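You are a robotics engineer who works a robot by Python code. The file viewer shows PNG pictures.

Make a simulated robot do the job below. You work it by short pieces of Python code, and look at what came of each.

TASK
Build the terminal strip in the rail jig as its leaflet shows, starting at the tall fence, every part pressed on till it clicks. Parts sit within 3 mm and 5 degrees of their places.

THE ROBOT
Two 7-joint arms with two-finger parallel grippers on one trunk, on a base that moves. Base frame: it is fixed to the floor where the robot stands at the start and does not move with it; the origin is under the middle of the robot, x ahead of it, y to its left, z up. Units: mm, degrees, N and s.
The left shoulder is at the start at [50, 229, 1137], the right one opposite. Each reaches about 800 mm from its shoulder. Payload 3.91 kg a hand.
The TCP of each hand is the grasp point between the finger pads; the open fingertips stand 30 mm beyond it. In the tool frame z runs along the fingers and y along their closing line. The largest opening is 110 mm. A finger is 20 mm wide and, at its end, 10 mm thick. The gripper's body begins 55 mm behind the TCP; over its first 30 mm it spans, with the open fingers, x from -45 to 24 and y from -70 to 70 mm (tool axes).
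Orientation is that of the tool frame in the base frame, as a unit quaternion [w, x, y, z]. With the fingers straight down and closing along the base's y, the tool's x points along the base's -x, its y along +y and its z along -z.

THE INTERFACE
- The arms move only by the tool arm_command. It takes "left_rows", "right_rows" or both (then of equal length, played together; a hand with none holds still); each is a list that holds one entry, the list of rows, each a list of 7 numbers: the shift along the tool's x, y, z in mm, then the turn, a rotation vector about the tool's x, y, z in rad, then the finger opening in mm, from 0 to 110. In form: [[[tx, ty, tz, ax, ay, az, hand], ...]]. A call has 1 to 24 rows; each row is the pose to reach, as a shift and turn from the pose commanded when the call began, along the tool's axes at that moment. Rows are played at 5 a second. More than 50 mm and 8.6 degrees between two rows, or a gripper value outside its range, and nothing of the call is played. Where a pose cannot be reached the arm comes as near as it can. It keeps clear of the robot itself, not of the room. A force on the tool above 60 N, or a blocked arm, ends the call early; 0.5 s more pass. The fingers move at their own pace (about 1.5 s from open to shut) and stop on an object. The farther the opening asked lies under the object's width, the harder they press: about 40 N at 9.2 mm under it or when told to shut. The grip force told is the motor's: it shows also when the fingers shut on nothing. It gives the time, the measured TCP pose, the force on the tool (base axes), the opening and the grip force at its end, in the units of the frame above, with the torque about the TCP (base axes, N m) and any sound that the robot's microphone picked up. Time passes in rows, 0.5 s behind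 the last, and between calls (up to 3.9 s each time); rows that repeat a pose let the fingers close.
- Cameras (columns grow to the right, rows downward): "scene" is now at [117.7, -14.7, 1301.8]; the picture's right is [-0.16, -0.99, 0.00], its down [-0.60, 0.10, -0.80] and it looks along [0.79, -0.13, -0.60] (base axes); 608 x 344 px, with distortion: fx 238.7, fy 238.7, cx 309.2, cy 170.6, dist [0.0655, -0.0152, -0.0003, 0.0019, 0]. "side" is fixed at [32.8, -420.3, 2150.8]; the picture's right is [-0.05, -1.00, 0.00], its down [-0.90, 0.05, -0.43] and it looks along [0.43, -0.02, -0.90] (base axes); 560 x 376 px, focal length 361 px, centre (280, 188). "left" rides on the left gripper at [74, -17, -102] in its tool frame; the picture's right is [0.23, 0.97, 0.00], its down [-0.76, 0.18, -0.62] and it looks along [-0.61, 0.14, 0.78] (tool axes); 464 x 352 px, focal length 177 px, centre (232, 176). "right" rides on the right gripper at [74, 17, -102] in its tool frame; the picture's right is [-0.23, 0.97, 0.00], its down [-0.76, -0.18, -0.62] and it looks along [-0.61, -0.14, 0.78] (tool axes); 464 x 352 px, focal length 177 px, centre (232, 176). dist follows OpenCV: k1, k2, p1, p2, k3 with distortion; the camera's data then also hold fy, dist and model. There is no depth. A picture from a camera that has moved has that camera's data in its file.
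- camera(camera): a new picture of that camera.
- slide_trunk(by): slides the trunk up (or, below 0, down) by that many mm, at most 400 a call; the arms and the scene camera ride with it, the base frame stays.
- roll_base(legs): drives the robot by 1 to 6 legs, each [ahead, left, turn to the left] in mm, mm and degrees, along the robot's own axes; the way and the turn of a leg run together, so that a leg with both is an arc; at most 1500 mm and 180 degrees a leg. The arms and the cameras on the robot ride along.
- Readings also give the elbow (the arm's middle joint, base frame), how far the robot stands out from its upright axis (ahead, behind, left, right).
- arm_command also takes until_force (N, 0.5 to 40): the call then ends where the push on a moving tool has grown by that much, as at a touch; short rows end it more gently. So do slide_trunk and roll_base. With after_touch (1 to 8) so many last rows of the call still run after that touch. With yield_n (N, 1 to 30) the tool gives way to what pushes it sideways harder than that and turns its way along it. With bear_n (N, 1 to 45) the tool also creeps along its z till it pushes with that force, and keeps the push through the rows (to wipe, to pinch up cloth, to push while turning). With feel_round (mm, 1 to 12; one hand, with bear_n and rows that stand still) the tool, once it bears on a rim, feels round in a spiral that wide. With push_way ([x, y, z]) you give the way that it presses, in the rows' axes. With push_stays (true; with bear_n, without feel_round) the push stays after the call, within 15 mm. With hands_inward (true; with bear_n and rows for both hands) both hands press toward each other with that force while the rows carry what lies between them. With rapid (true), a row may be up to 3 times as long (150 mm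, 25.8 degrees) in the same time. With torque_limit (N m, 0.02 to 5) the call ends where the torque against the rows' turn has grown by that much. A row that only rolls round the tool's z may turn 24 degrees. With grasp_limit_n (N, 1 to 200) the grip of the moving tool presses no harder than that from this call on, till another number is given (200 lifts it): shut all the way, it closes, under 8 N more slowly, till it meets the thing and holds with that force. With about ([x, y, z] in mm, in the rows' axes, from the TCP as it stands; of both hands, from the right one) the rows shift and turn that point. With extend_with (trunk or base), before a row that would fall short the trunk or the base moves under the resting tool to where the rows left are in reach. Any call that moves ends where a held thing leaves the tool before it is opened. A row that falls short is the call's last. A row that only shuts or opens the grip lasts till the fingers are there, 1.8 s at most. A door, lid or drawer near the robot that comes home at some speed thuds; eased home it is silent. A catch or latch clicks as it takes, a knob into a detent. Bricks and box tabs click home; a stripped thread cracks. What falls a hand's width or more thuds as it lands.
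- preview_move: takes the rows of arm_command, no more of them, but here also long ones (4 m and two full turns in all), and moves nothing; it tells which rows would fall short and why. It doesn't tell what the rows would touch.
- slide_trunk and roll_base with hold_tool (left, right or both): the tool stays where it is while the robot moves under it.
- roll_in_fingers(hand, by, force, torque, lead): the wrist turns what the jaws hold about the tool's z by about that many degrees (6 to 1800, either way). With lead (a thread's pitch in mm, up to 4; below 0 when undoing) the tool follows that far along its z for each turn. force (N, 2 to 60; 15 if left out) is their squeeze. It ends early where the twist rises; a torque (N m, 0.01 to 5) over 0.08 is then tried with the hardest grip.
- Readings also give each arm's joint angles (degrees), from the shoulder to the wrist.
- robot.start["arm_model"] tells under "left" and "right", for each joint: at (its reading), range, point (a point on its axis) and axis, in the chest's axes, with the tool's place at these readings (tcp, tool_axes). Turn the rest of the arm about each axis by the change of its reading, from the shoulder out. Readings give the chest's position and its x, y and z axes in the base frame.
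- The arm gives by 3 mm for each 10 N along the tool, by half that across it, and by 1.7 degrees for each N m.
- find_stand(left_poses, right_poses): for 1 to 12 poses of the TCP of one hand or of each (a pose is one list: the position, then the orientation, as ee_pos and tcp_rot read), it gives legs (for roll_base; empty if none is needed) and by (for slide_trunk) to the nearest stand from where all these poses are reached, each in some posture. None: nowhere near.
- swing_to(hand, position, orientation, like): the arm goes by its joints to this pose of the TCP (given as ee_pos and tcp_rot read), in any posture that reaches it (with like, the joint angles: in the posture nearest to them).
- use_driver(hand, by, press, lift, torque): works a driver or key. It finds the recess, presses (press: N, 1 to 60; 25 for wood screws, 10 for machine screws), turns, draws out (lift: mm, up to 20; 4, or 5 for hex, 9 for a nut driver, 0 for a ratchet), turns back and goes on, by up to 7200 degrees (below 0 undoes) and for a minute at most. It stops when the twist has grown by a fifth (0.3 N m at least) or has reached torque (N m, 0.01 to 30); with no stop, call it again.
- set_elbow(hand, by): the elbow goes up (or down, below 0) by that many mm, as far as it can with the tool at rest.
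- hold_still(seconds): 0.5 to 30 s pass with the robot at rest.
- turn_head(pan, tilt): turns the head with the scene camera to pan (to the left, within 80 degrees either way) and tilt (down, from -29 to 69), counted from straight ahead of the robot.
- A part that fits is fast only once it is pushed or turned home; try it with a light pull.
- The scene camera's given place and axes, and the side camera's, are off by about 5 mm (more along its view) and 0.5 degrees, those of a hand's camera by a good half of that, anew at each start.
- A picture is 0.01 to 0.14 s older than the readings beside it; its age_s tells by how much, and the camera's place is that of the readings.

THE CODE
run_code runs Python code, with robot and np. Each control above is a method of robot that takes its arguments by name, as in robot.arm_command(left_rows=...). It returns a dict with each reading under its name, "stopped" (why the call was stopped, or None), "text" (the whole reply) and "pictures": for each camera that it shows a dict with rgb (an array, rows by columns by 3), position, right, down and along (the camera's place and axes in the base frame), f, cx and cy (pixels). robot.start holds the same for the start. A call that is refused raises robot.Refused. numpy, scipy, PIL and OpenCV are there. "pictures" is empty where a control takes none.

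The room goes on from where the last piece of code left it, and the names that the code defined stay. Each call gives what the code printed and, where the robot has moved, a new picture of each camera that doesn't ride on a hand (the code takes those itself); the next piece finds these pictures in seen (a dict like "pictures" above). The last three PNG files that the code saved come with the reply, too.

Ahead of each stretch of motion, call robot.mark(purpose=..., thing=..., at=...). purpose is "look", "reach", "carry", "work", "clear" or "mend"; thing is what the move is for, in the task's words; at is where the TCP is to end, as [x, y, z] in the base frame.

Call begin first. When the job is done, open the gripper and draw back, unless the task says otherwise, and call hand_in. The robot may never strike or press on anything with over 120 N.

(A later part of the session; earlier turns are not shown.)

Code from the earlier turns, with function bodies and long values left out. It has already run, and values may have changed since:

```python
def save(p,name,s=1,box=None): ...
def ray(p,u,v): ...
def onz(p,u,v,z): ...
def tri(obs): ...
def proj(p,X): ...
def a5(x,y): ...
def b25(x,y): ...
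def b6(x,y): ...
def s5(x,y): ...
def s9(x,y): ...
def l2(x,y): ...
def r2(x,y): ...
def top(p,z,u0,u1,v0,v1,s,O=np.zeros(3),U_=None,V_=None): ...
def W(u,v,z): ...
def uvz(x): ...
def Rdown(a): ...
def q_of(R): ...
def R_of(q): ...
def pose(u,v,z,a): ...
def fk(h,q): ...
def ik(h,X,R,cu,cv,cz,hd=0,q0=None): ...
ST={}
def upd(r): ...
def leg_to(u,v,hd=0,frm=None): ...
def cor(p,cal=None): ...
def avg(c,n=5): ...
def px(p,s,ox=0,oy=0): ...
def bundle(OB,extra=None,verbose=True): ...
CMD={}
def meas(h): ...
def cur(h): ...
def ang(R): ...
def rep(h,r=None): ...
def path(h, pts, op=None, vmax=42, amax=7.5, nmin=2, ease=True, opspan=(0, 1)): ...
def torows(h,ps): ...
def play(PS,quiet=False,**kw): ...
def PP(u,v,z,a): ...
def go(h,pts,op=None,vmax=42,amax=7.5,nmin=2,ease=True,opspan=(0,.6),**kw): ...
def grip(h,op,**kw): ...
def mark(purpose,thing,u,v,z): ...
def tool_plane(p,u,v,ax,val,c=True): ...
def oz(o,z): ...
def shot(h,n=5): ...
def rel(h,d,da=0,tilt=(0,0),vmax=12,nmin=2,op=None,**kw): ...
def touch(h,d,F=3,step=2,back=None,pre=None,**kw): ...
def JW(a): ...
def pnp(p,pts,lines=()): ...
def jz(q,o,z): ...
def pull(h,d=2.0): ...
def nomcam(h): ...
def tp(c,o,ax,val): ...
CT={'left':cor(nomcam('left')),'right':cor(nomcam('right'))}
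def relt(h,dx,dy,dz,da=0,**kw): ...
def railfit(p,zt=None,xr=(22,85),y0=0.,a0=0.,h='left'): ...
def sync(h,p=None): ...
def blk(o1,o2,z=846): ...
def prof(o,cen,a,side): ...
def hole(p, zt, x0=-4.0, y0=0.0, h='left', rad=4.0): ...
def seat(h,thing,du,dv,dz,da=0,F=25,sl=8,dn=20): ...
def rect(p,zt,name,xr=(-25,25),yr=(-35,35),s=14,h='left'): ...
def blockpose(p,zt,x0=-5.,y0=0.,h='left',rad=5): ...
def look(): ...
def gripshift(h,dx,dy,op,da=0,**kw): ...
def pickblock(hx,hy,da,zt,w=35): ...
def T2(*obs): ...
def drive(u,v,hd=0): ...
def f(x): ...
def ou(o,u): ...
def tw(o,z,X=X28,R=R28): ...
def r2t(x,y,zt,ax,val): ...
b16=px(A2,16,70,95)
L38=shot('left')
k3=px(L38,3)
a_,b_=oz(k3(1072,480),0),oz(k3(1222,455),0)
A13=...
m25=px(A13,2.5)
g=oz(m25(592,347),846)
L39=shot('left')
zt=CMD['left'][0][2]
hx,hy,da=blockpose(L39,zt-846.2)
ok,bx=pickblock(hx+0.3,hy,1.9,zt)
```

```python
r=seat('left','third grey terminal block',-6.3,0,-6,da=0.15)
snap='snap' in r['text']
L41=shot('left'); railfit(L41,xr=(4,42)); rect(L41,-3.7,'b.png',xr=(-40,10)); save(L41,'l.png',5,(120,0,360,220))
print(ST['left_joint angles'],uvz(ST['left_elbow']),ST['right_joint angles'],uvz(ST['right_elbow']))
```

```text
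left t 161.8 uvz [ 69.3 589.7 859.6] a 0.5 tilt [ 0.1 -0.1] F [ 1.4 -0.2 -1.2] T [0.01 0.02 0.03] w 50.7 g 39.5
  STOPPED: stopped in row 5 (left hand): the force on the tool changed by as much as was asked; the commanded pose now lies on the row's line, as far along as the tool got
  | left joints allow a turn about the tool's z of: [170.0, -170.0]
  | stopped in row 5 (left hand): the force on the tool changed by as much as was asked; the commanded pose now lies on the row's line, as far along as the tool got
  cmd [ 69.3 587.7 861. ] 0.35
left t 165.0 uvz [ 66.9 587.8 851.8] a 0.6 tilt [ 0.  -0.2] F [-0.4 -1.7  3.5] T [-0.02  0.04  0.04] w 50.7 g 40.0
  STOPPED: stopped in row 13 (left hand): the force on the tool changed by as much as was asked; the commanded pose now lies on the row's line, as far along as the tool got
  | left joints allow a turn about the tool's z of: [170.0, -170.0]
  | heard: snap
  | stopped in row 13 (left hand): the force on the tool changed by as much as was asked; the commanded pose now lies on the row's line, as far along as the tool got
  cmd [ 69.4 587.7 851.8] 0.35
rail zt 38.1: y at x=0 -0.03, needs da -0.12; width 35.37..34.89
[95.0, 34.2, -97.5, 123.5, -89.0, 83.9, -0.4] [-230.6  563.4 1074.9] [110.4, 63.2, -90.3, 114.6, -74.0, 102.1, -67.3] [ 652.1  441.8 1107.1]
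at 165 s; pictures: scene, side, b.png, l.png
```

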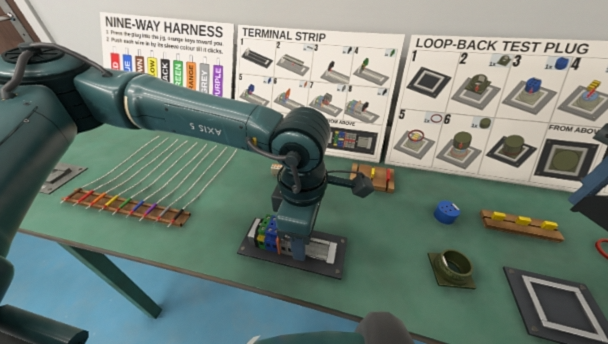

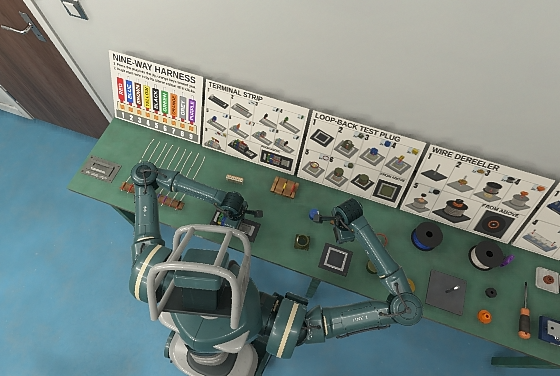

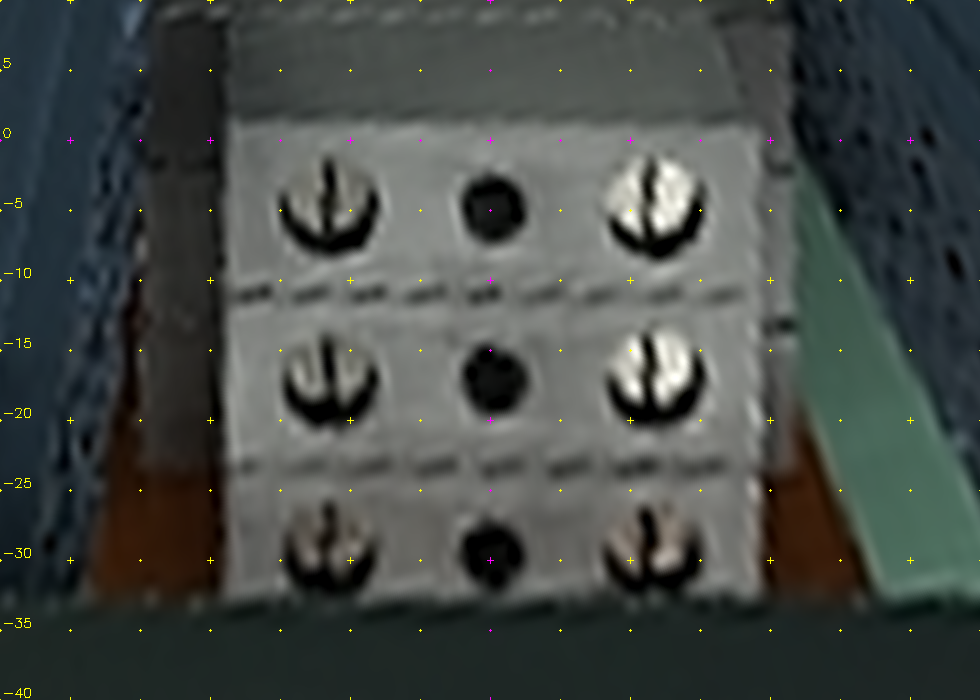

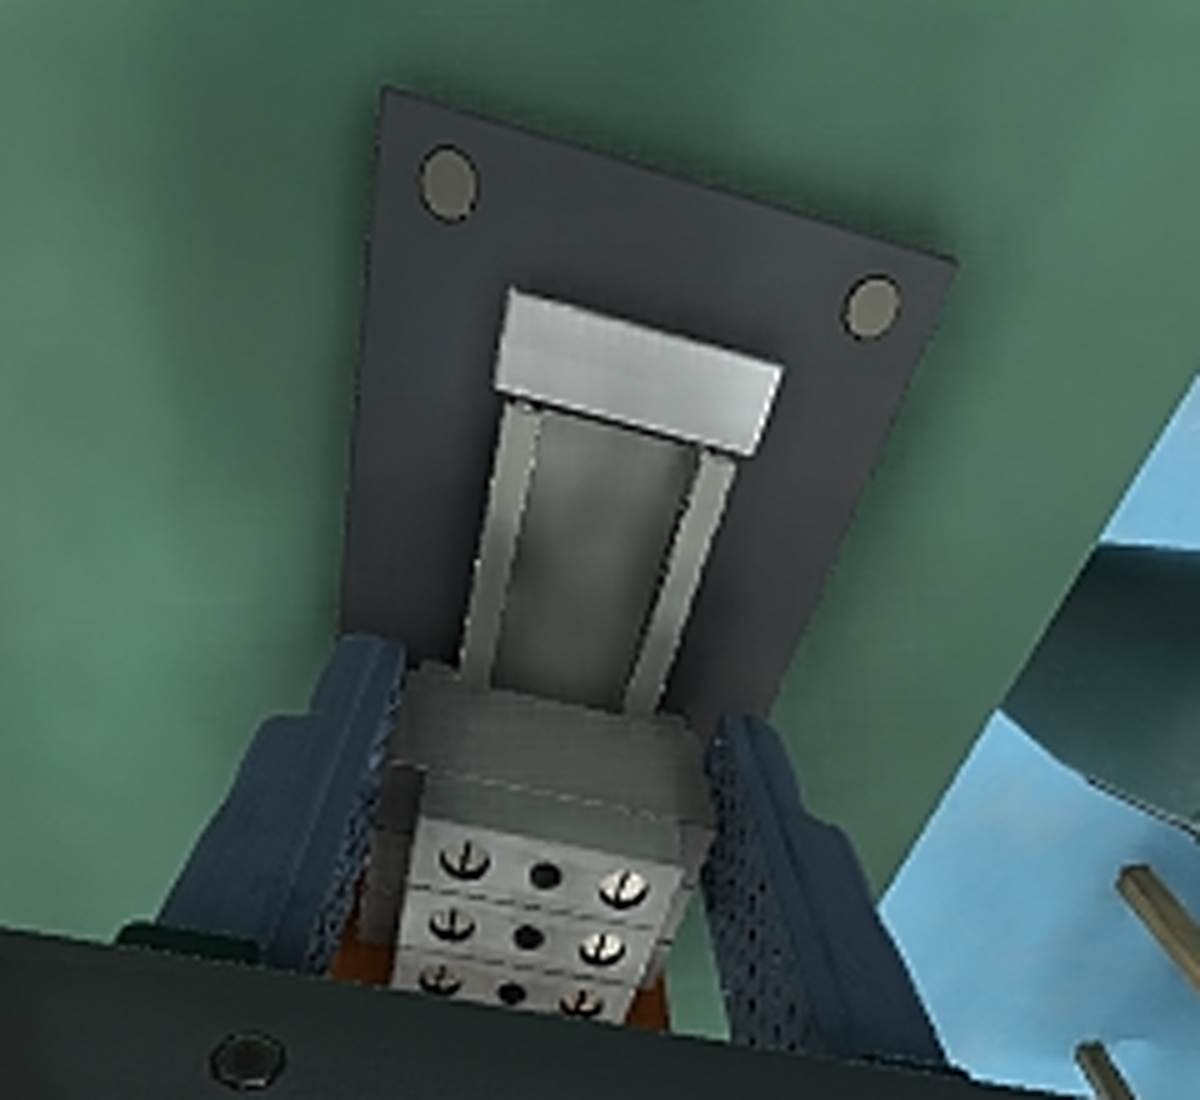

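```python
mark('clear','third grey terminal block',-110,770,950)
r=grip('left',64,quiet=True)
r=go('left',[(72,588,912,0),(-110,770,950,-60)],op=26,vmax=40,opspan=(.4,1))
mark('carry','second black end clamp',81,587.7,845.5)
r=go('right',[(110,590,900,-179.7),(91,587.7,863,-179.7)],vmax=38)
R10=shot('right'); save(R10,'r.png',5,(110,0,350,220)); sync('right',R10); print(uvz(CMD['right'][0])); rect(R10,CMD['right'][0][2]-854.6,'b.png',h='right',xr=(-5,100),s=10)
A14=avg('scene'); save(A14,'a.png',9,(225,170,365,290))
```

```text
left t 168.7 uvz [-112.2  770.1  950.5] a -59.9 tilt [-0.1  0.1] F [ 0.3 -0.4 -0.6] T [ 0.    0.   -0.02] w 25.1 g 0.1
  | left joints allow a turn about the tool's z of: [60.0, -280.0]
right t 171.6 uvz [ 90.9 588.2 863.6] a -179.7 tilt [ 0.1 -0.2] F [-0.5  0.6  0.4] T [0.   0.   0.02] w 46.9 g 40.2
  | right joints allow a turn about the tool's z of: [170.0, -170.0]
[ 91.9 587.5 863.8]
at 172 s; pictures: scene, side, r.png, b.png, a.png
```

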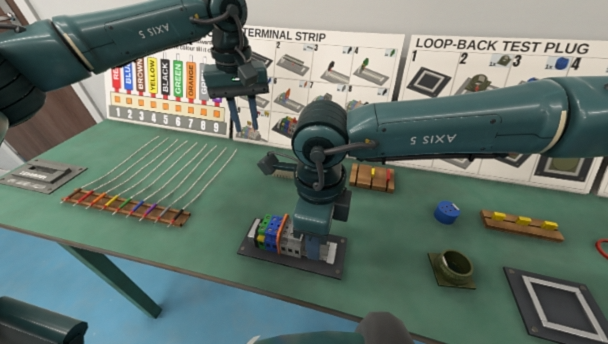

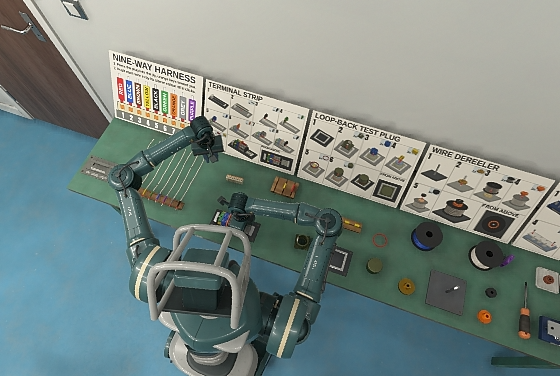

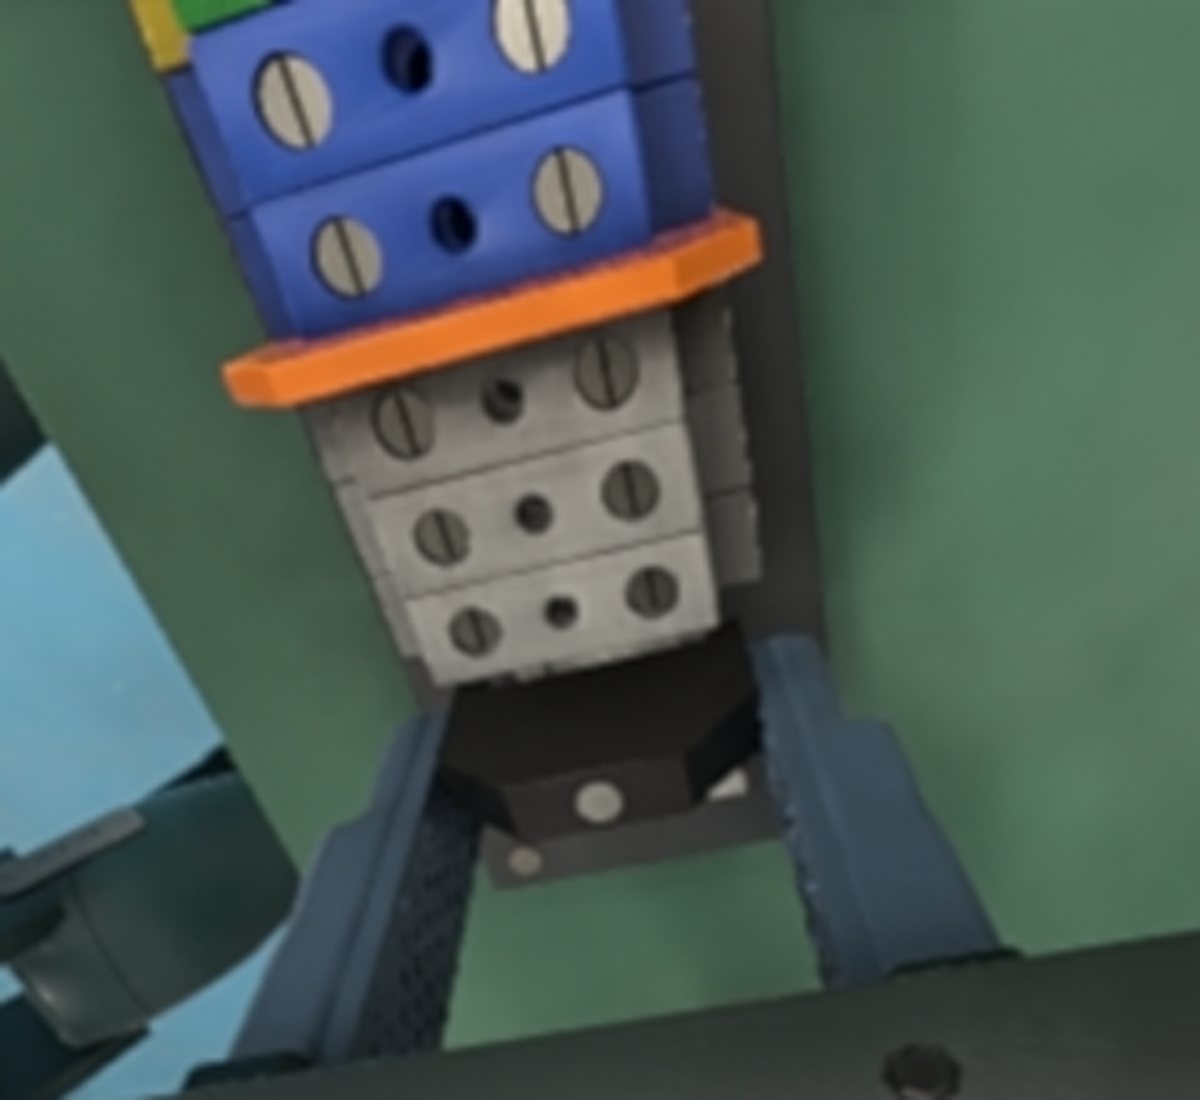

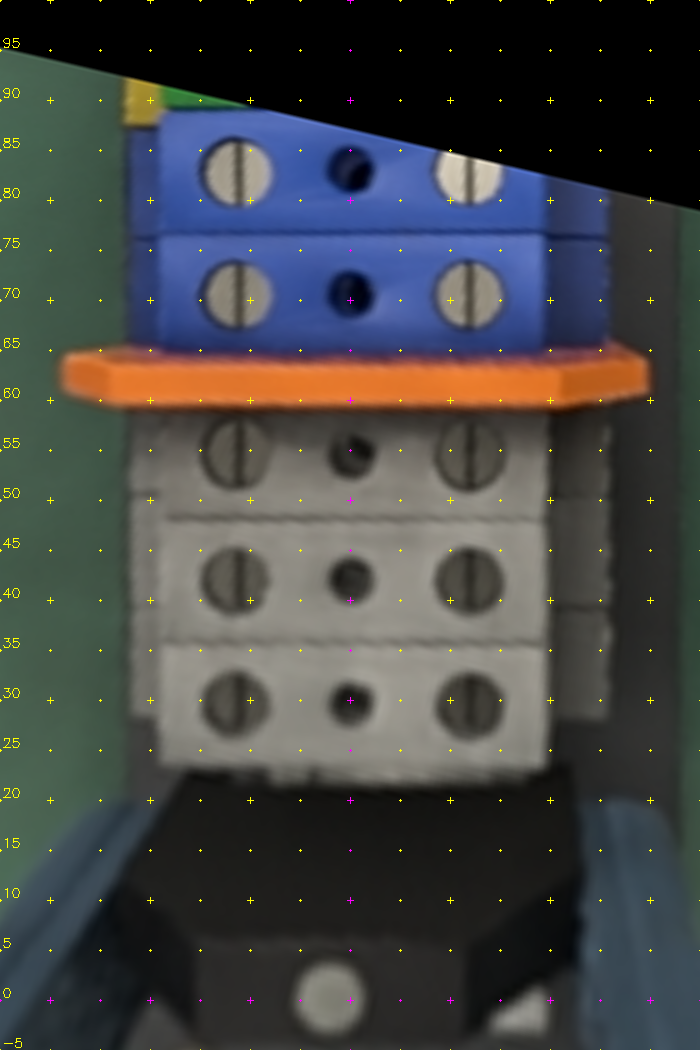

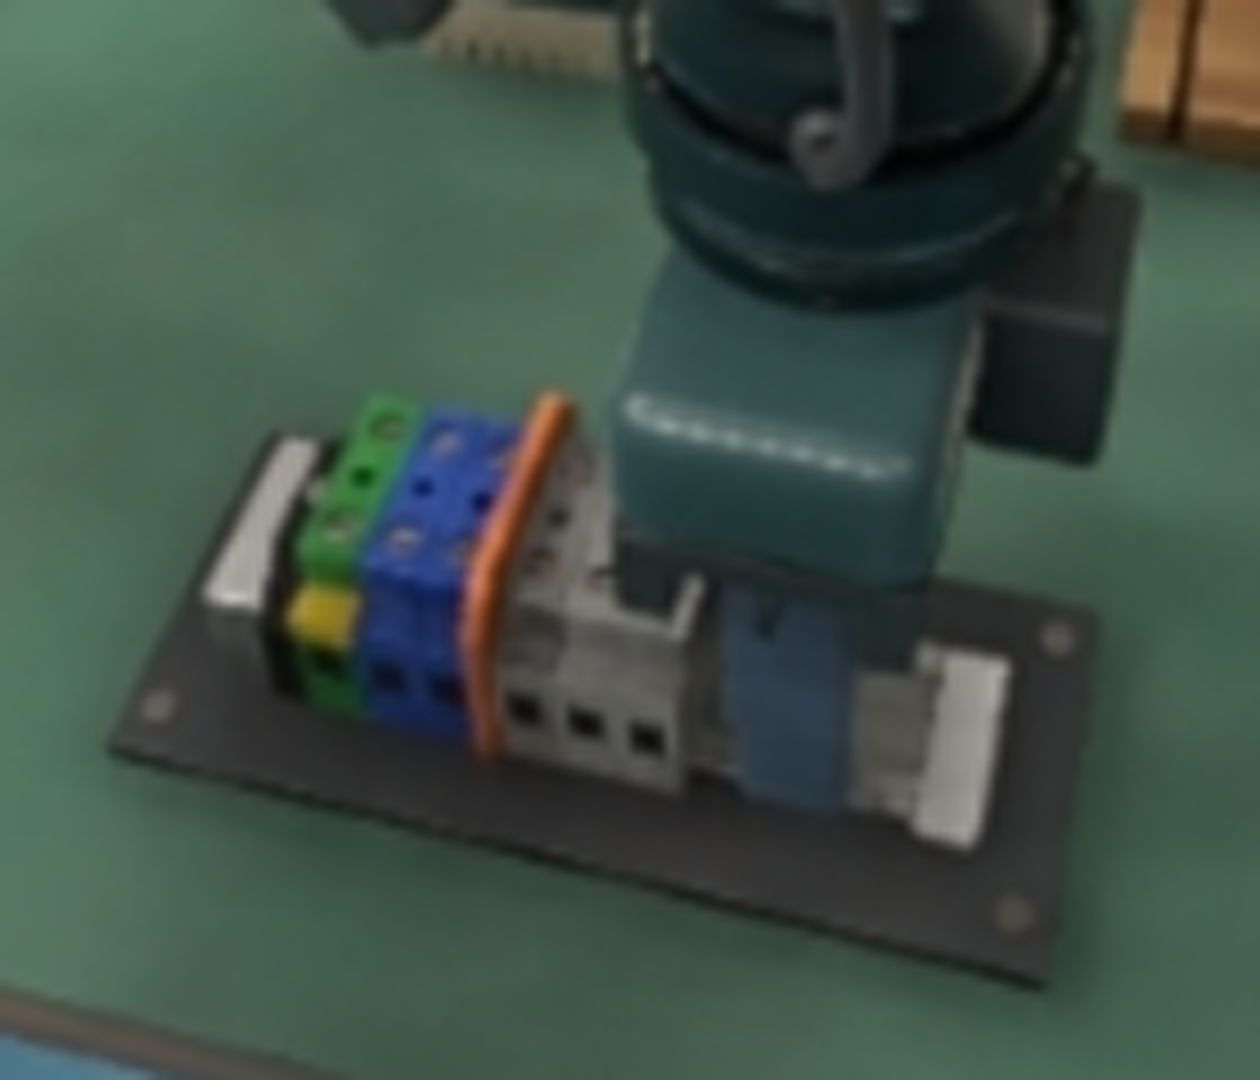

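```python
r=seat('right','second black end clamp',-8.8,0.7,-9)
snap='snap' in r['text']
R11=shot('right'); save(R11,'r.png',5,(110,0,350,220)); A14=avg('scene'); save(A14,'a.png',9,(225,170,365,290))
```

```text
right t 173.9 uvz [ 80.7 588.6 854.6] a -179.7 tilt [ 0.1 -0.2] F [ 1.1  1.2 -0.4] T [ 0.04 -0.   -0.01] w 46.9 g 39.4
  STOPPED: stopped in row 7 (right hand): the force on the tool changed by as much as was asked; the commanded pose now lies on the row's line, as far along as the tool got
  | right joints allow a turn about the tool's z of: [170.0, -170.0]
  | stopped in row 7 (right hand): the force on the tool changed by as much as was asked; the commanded pose now lies on the row's line, as far along as the tool got
  cmd [ 80.7 588.2 854.8] -179.7
right t 177.2 uvz [ 81.4 587.8 846.6] a -179.7 tilt [ 0.2 -0.3] F [ 2.3 -2.1  3.1] T [-0.03 -0.03 -0.05] w 46.9 g 39.9
  STOPPED: stopped in row 13 (right hand): the force on the tool changed by as much as was asked; the commanded pose now lies on the row's line, as far along as the tool got
  | right joints allow a turn about the tool's z of: [190.0, -170.0]
  | heard: snap
  | stopped in row 13 (right hand): the force on the tool changed by as much as was asked; the commanded pose now lies on the row's line, as far along as the tool got
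  cmd [ 80.9 588.2 846.6] -179.7
at 177 s; pictures: scene, side, r.png, a.png
```

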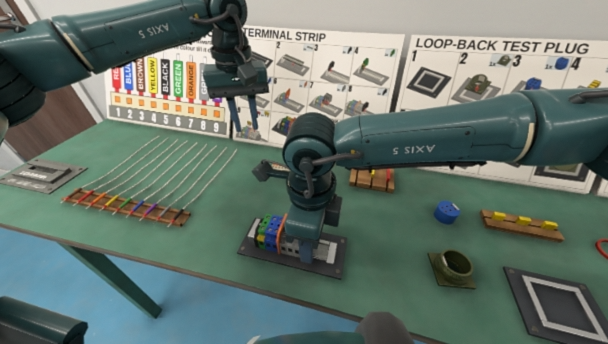

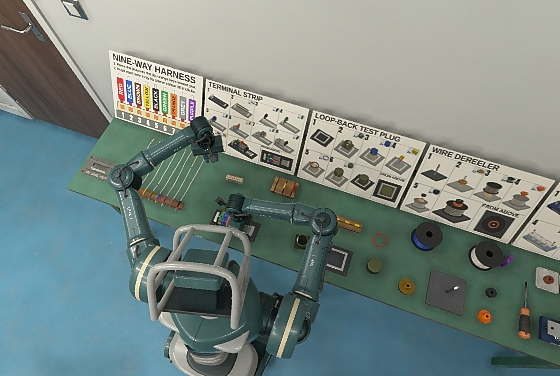

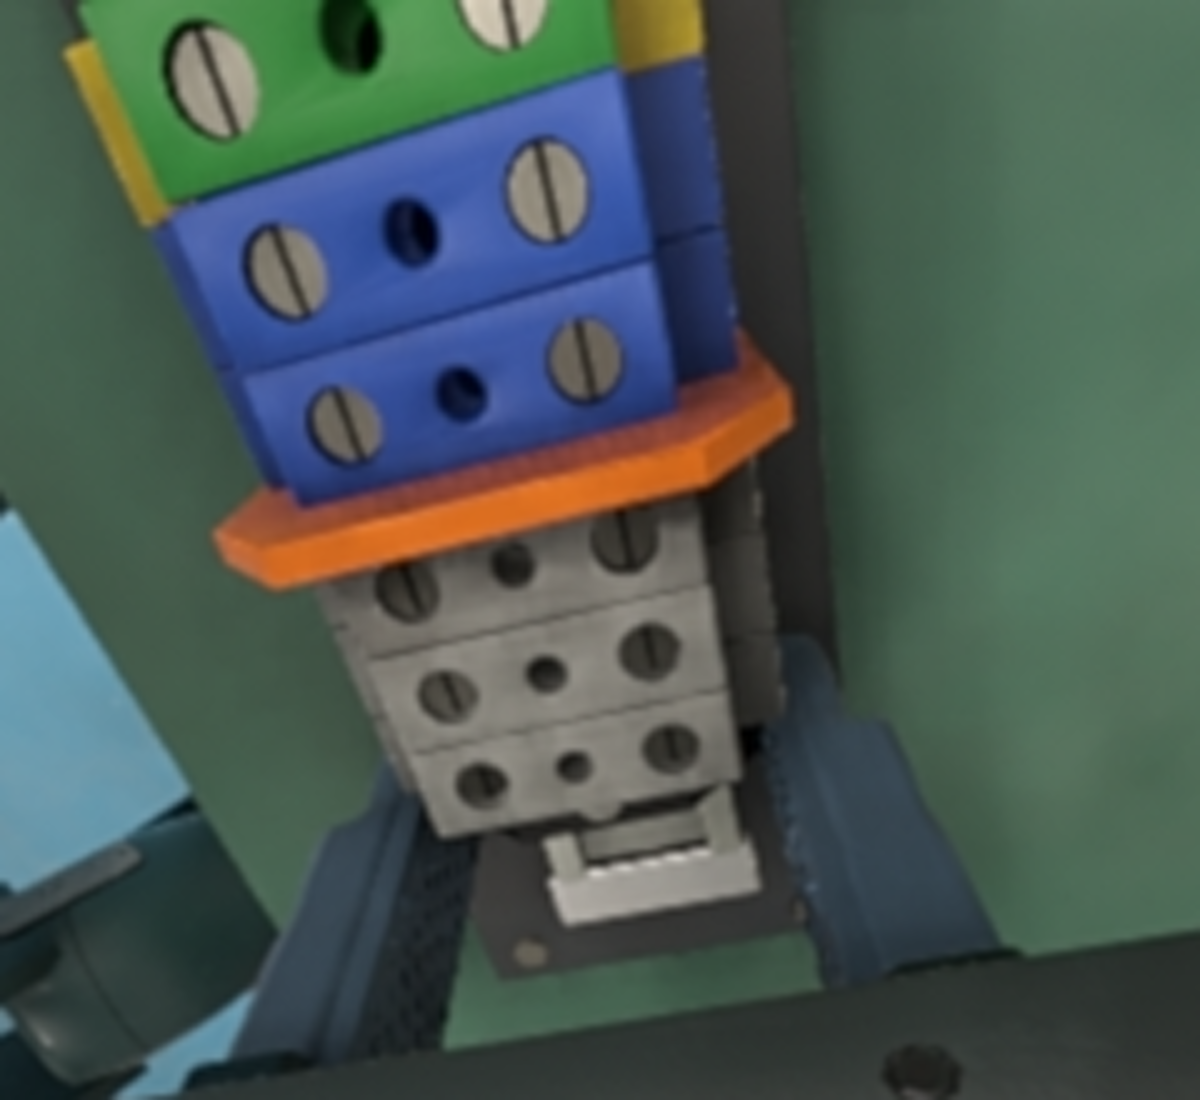

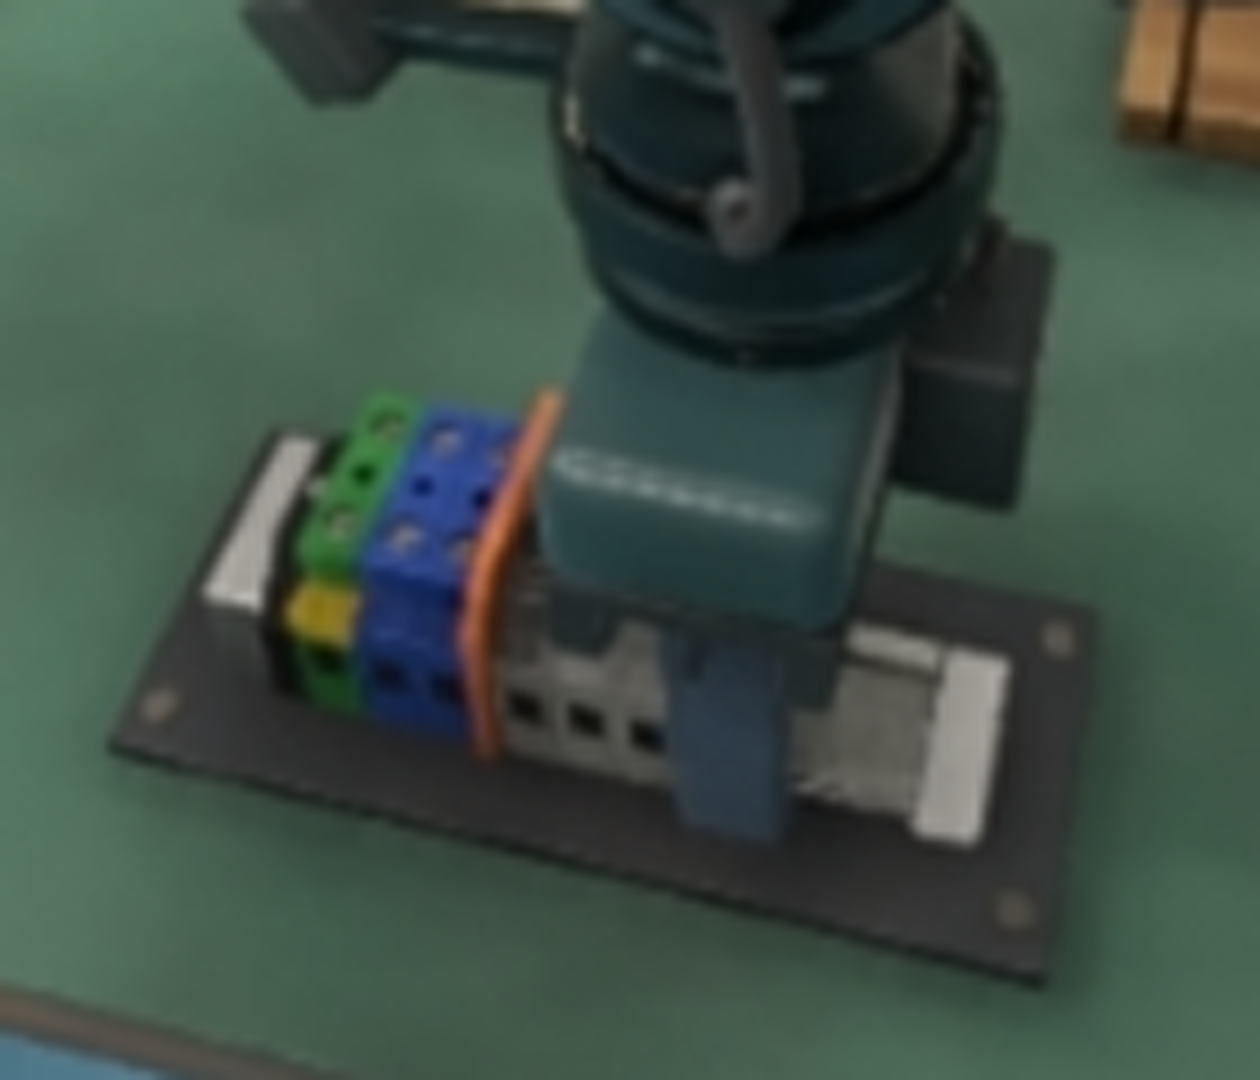

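```python
mark('clear','second black end clamp',430,600,990)
r=grip('right',62,quiet=True)
r=go('right',[(92,588,905,-179.7),(430,600,990,-160)],vmax=40)
mark('reach','red jumper',212.1,808.4,847)
r=go('left',[(190,805,900,-89.5),(212.1,808.4,872,-89.5)],op=22,vmax=38)
L42=shot('left'); save(L42,'l.png',7,(150,70,320,220)); sync('left',L42); zt=CMD['left'][0][2]; print(uvz(CMD['left'][0])); rect(L42,zt-829,'b.png',xr=(-25,45),yr=(-30,50),s=12)
```

```text
right t 181.3 uvz [430.  601.2 986.6] a -160.2 tilt [ 0.1 -0. ] F [ 0.6 -0.8  1. ] T [-0.02 -0.04 -0.02] w 61.9 g 0.1
  | right joints allow a turn about the tool's z of: [230.0, -120.0]
left t 183.8 uvz [209.5 809.6 870. ] a -89.4 tilt [0. 0.] F [-0.2  0.6 -0.9] T [0.   0.   0.02] w 22.0 g 0.0
  | left joints allow a turn about the tool's z of: [40.0, -300.0]
[210.  809.9 870.6]
at 184 s; pictures: scene, side, l.png, b.png
```

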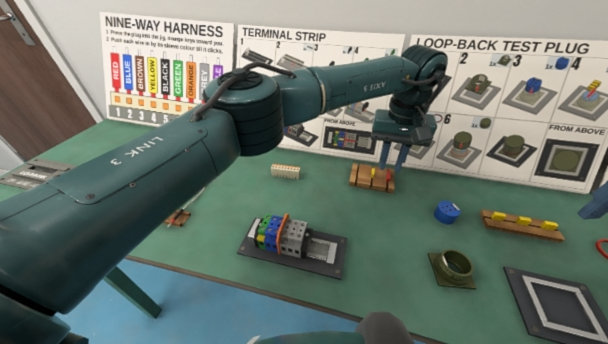

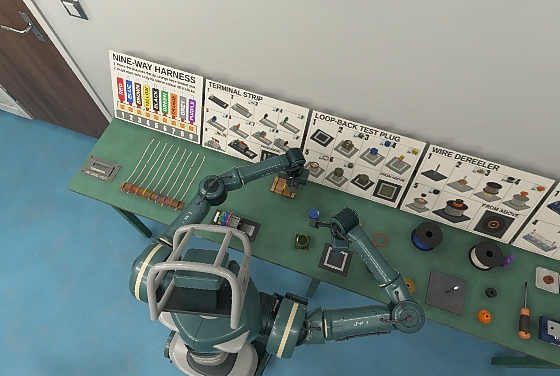

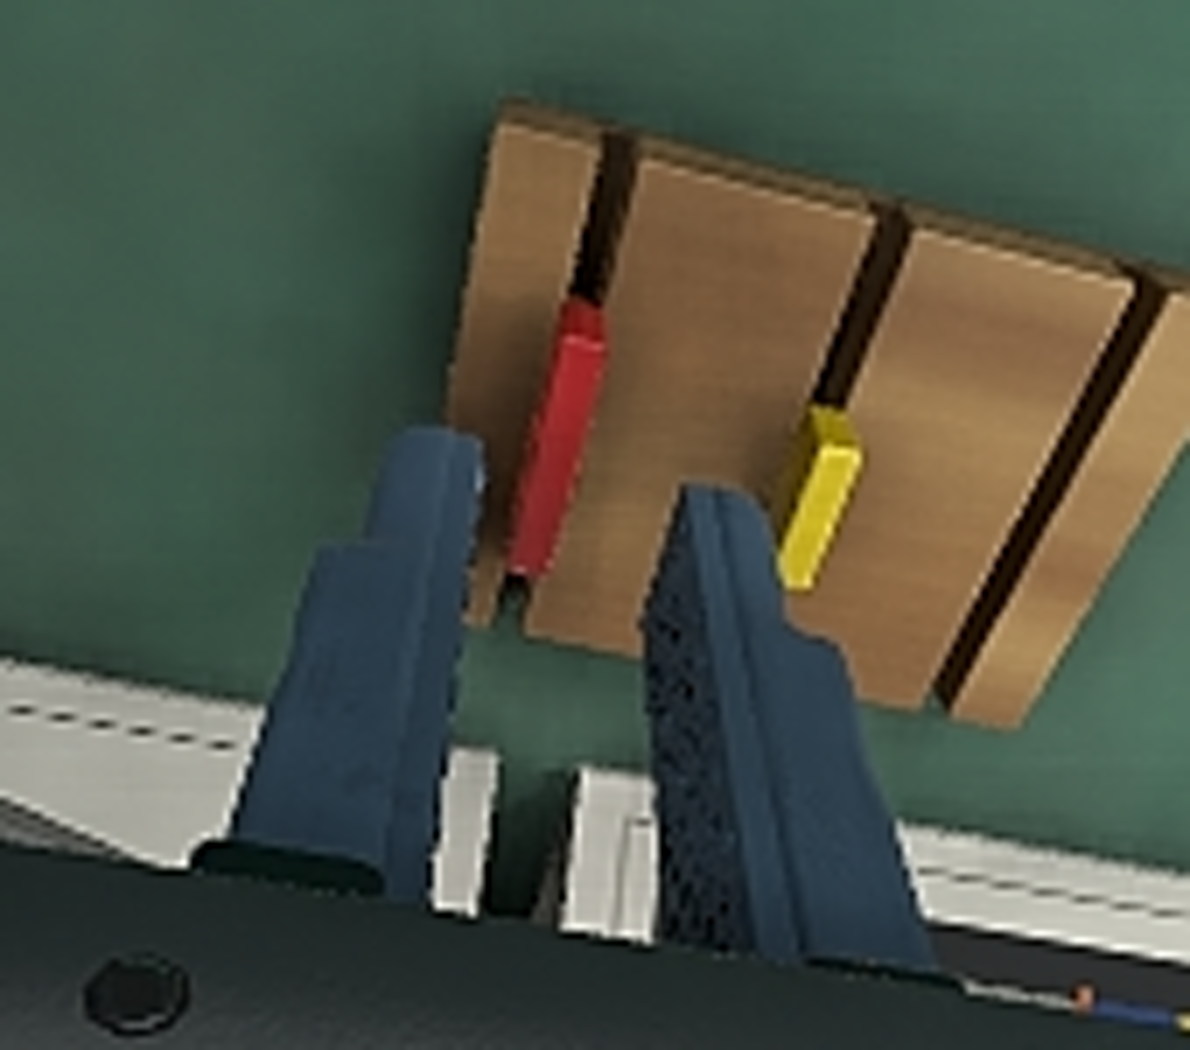

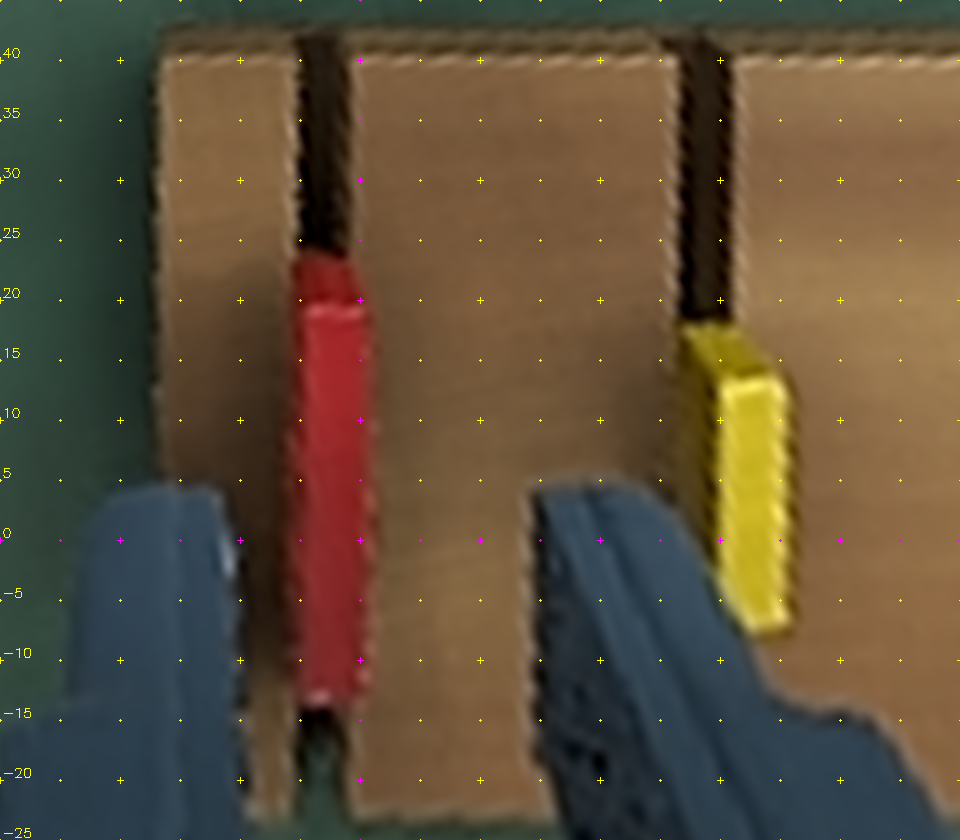

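```python
r=relt('left',1.3,-1.7,844.6-zt,da=0,vmax=12)
L43=shot('left'); sync('left',L43); zt=CMD['left'][0][2]; print(uvz(CMD['left'][0])); rect(L43,19,'b.png',xr=(-25,50),yr=(-30,50),s=12); save(L43,'l.png',7,(150,70,320,220))
```

```text
left t 184.9 uvz [212.4 806.9 845.5] a -89.4 tilt [-0.   0.1] F [-0.6  0.7  0.3] T [-0.01 -0.02  0.01] w 22.0 g 0.0
  | left joints allow a turn about the tool's z of: [40.0, -300.0]
[212.  807.4 845.9]
at 185 s; pictures: scene, side, b.png, l.png
```

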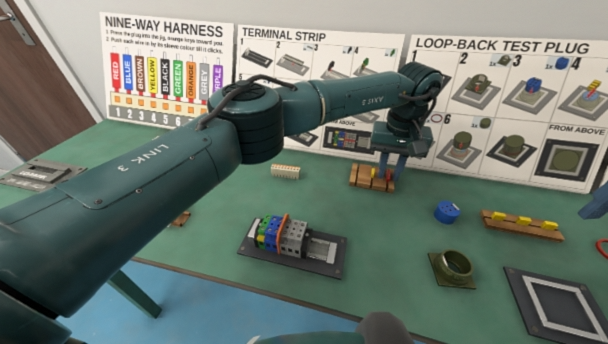

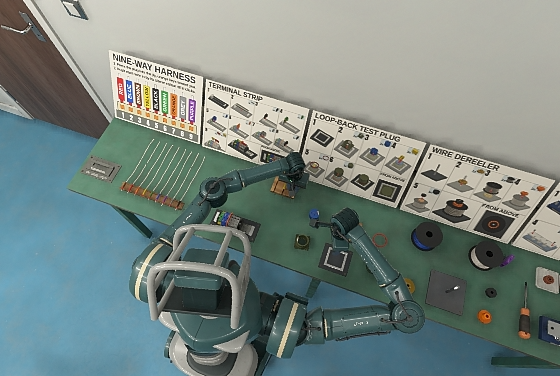

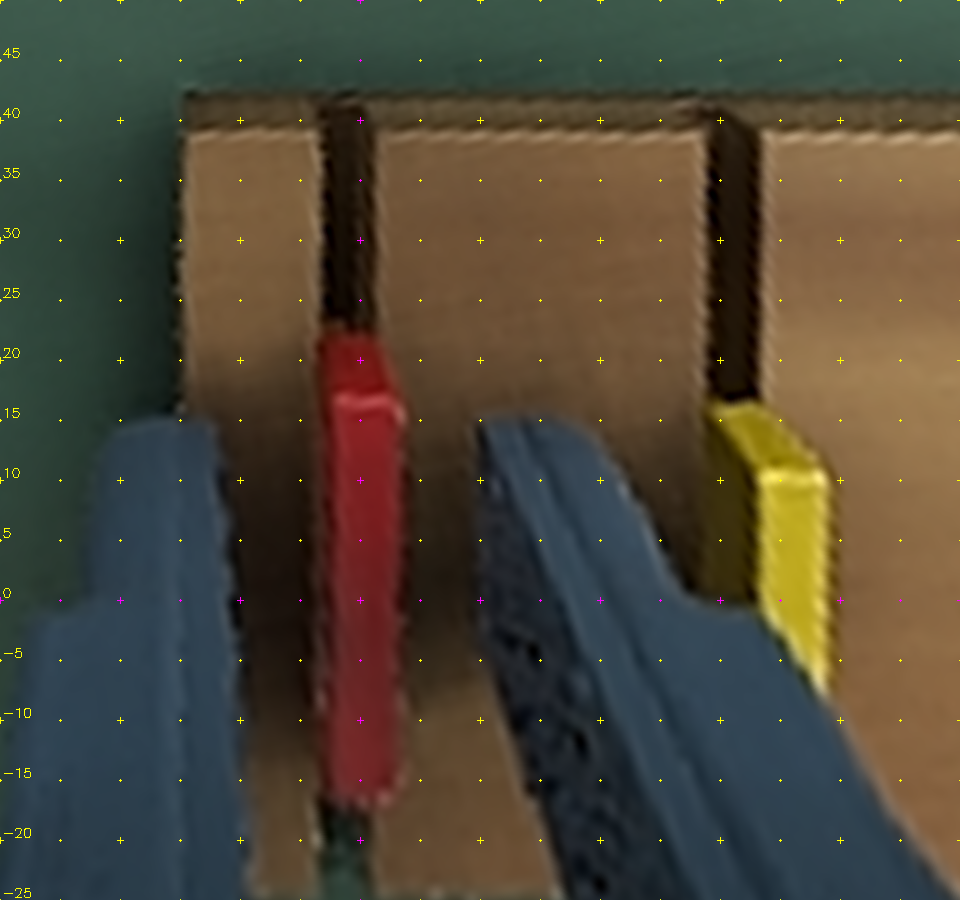

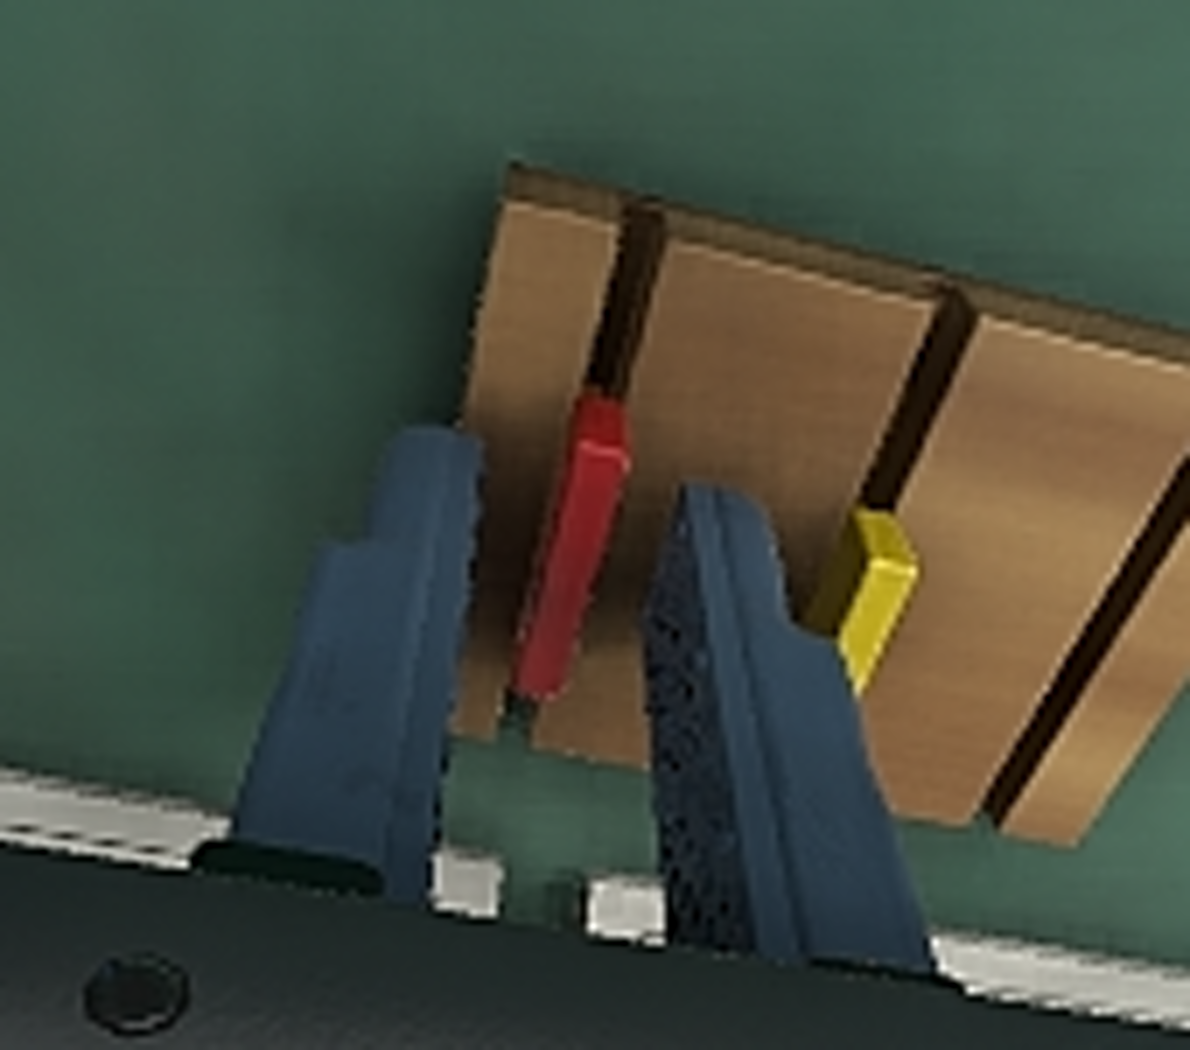

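```python
r=grip('left',0)
L44=shot('left'); rect(L44,19.5,'c.png',xr=(-25,40),yr=(-25,25),s=14)
if 2.5<ST['left_grip_width']<7:
    mark('carry','red jumper',50.6,587.7,887.5)
    x=uvz(CMD['left'][0])
    r=go('left',[(x[0],x[1],875,-89.5),(60,597,925,0.3),(52,587.7,908,0.3)],vmax=30)
    L45=shot('left'); save(L45,'l.png',5,(120,0,360,220)); sync('left',L45); zt=CMD['left'][0][2]; print(uvz(CMD['left'][0])); rect(L45,zt-854.6,'b.png',xr=(-55,45),yr=(-35,35),s=11)
```

```text
left t 185.7 uvz [212.2 807.  845.5] a -89.4 tilt [-0.   0.1] F [-0.6  0.3  0.4] T [ 0.   -0.03 -0.03] w 4.7 g 40.2
  | left_mean force: [-0.13, 0.02, -0.02]
  | right_mean force: [0.02, 0.12, 0.05]
  | left joints allow a turn about the tool's z of: [40.0, -300.0]
left t 189.1 uvz [ 52.3 587.8 906.7] a 0.2 tilt [0.3 0.4] F [-0.5  0.7 -0.3] T [0. 0. 0.] w 4.7 g 40.0
  | left joints allow a turn about the tool's z of: [170.0, -200.0]
[ 51.7 587.5 906.8]
at 189 s; pictures: scene, side, c.png, l.png, b.png
```

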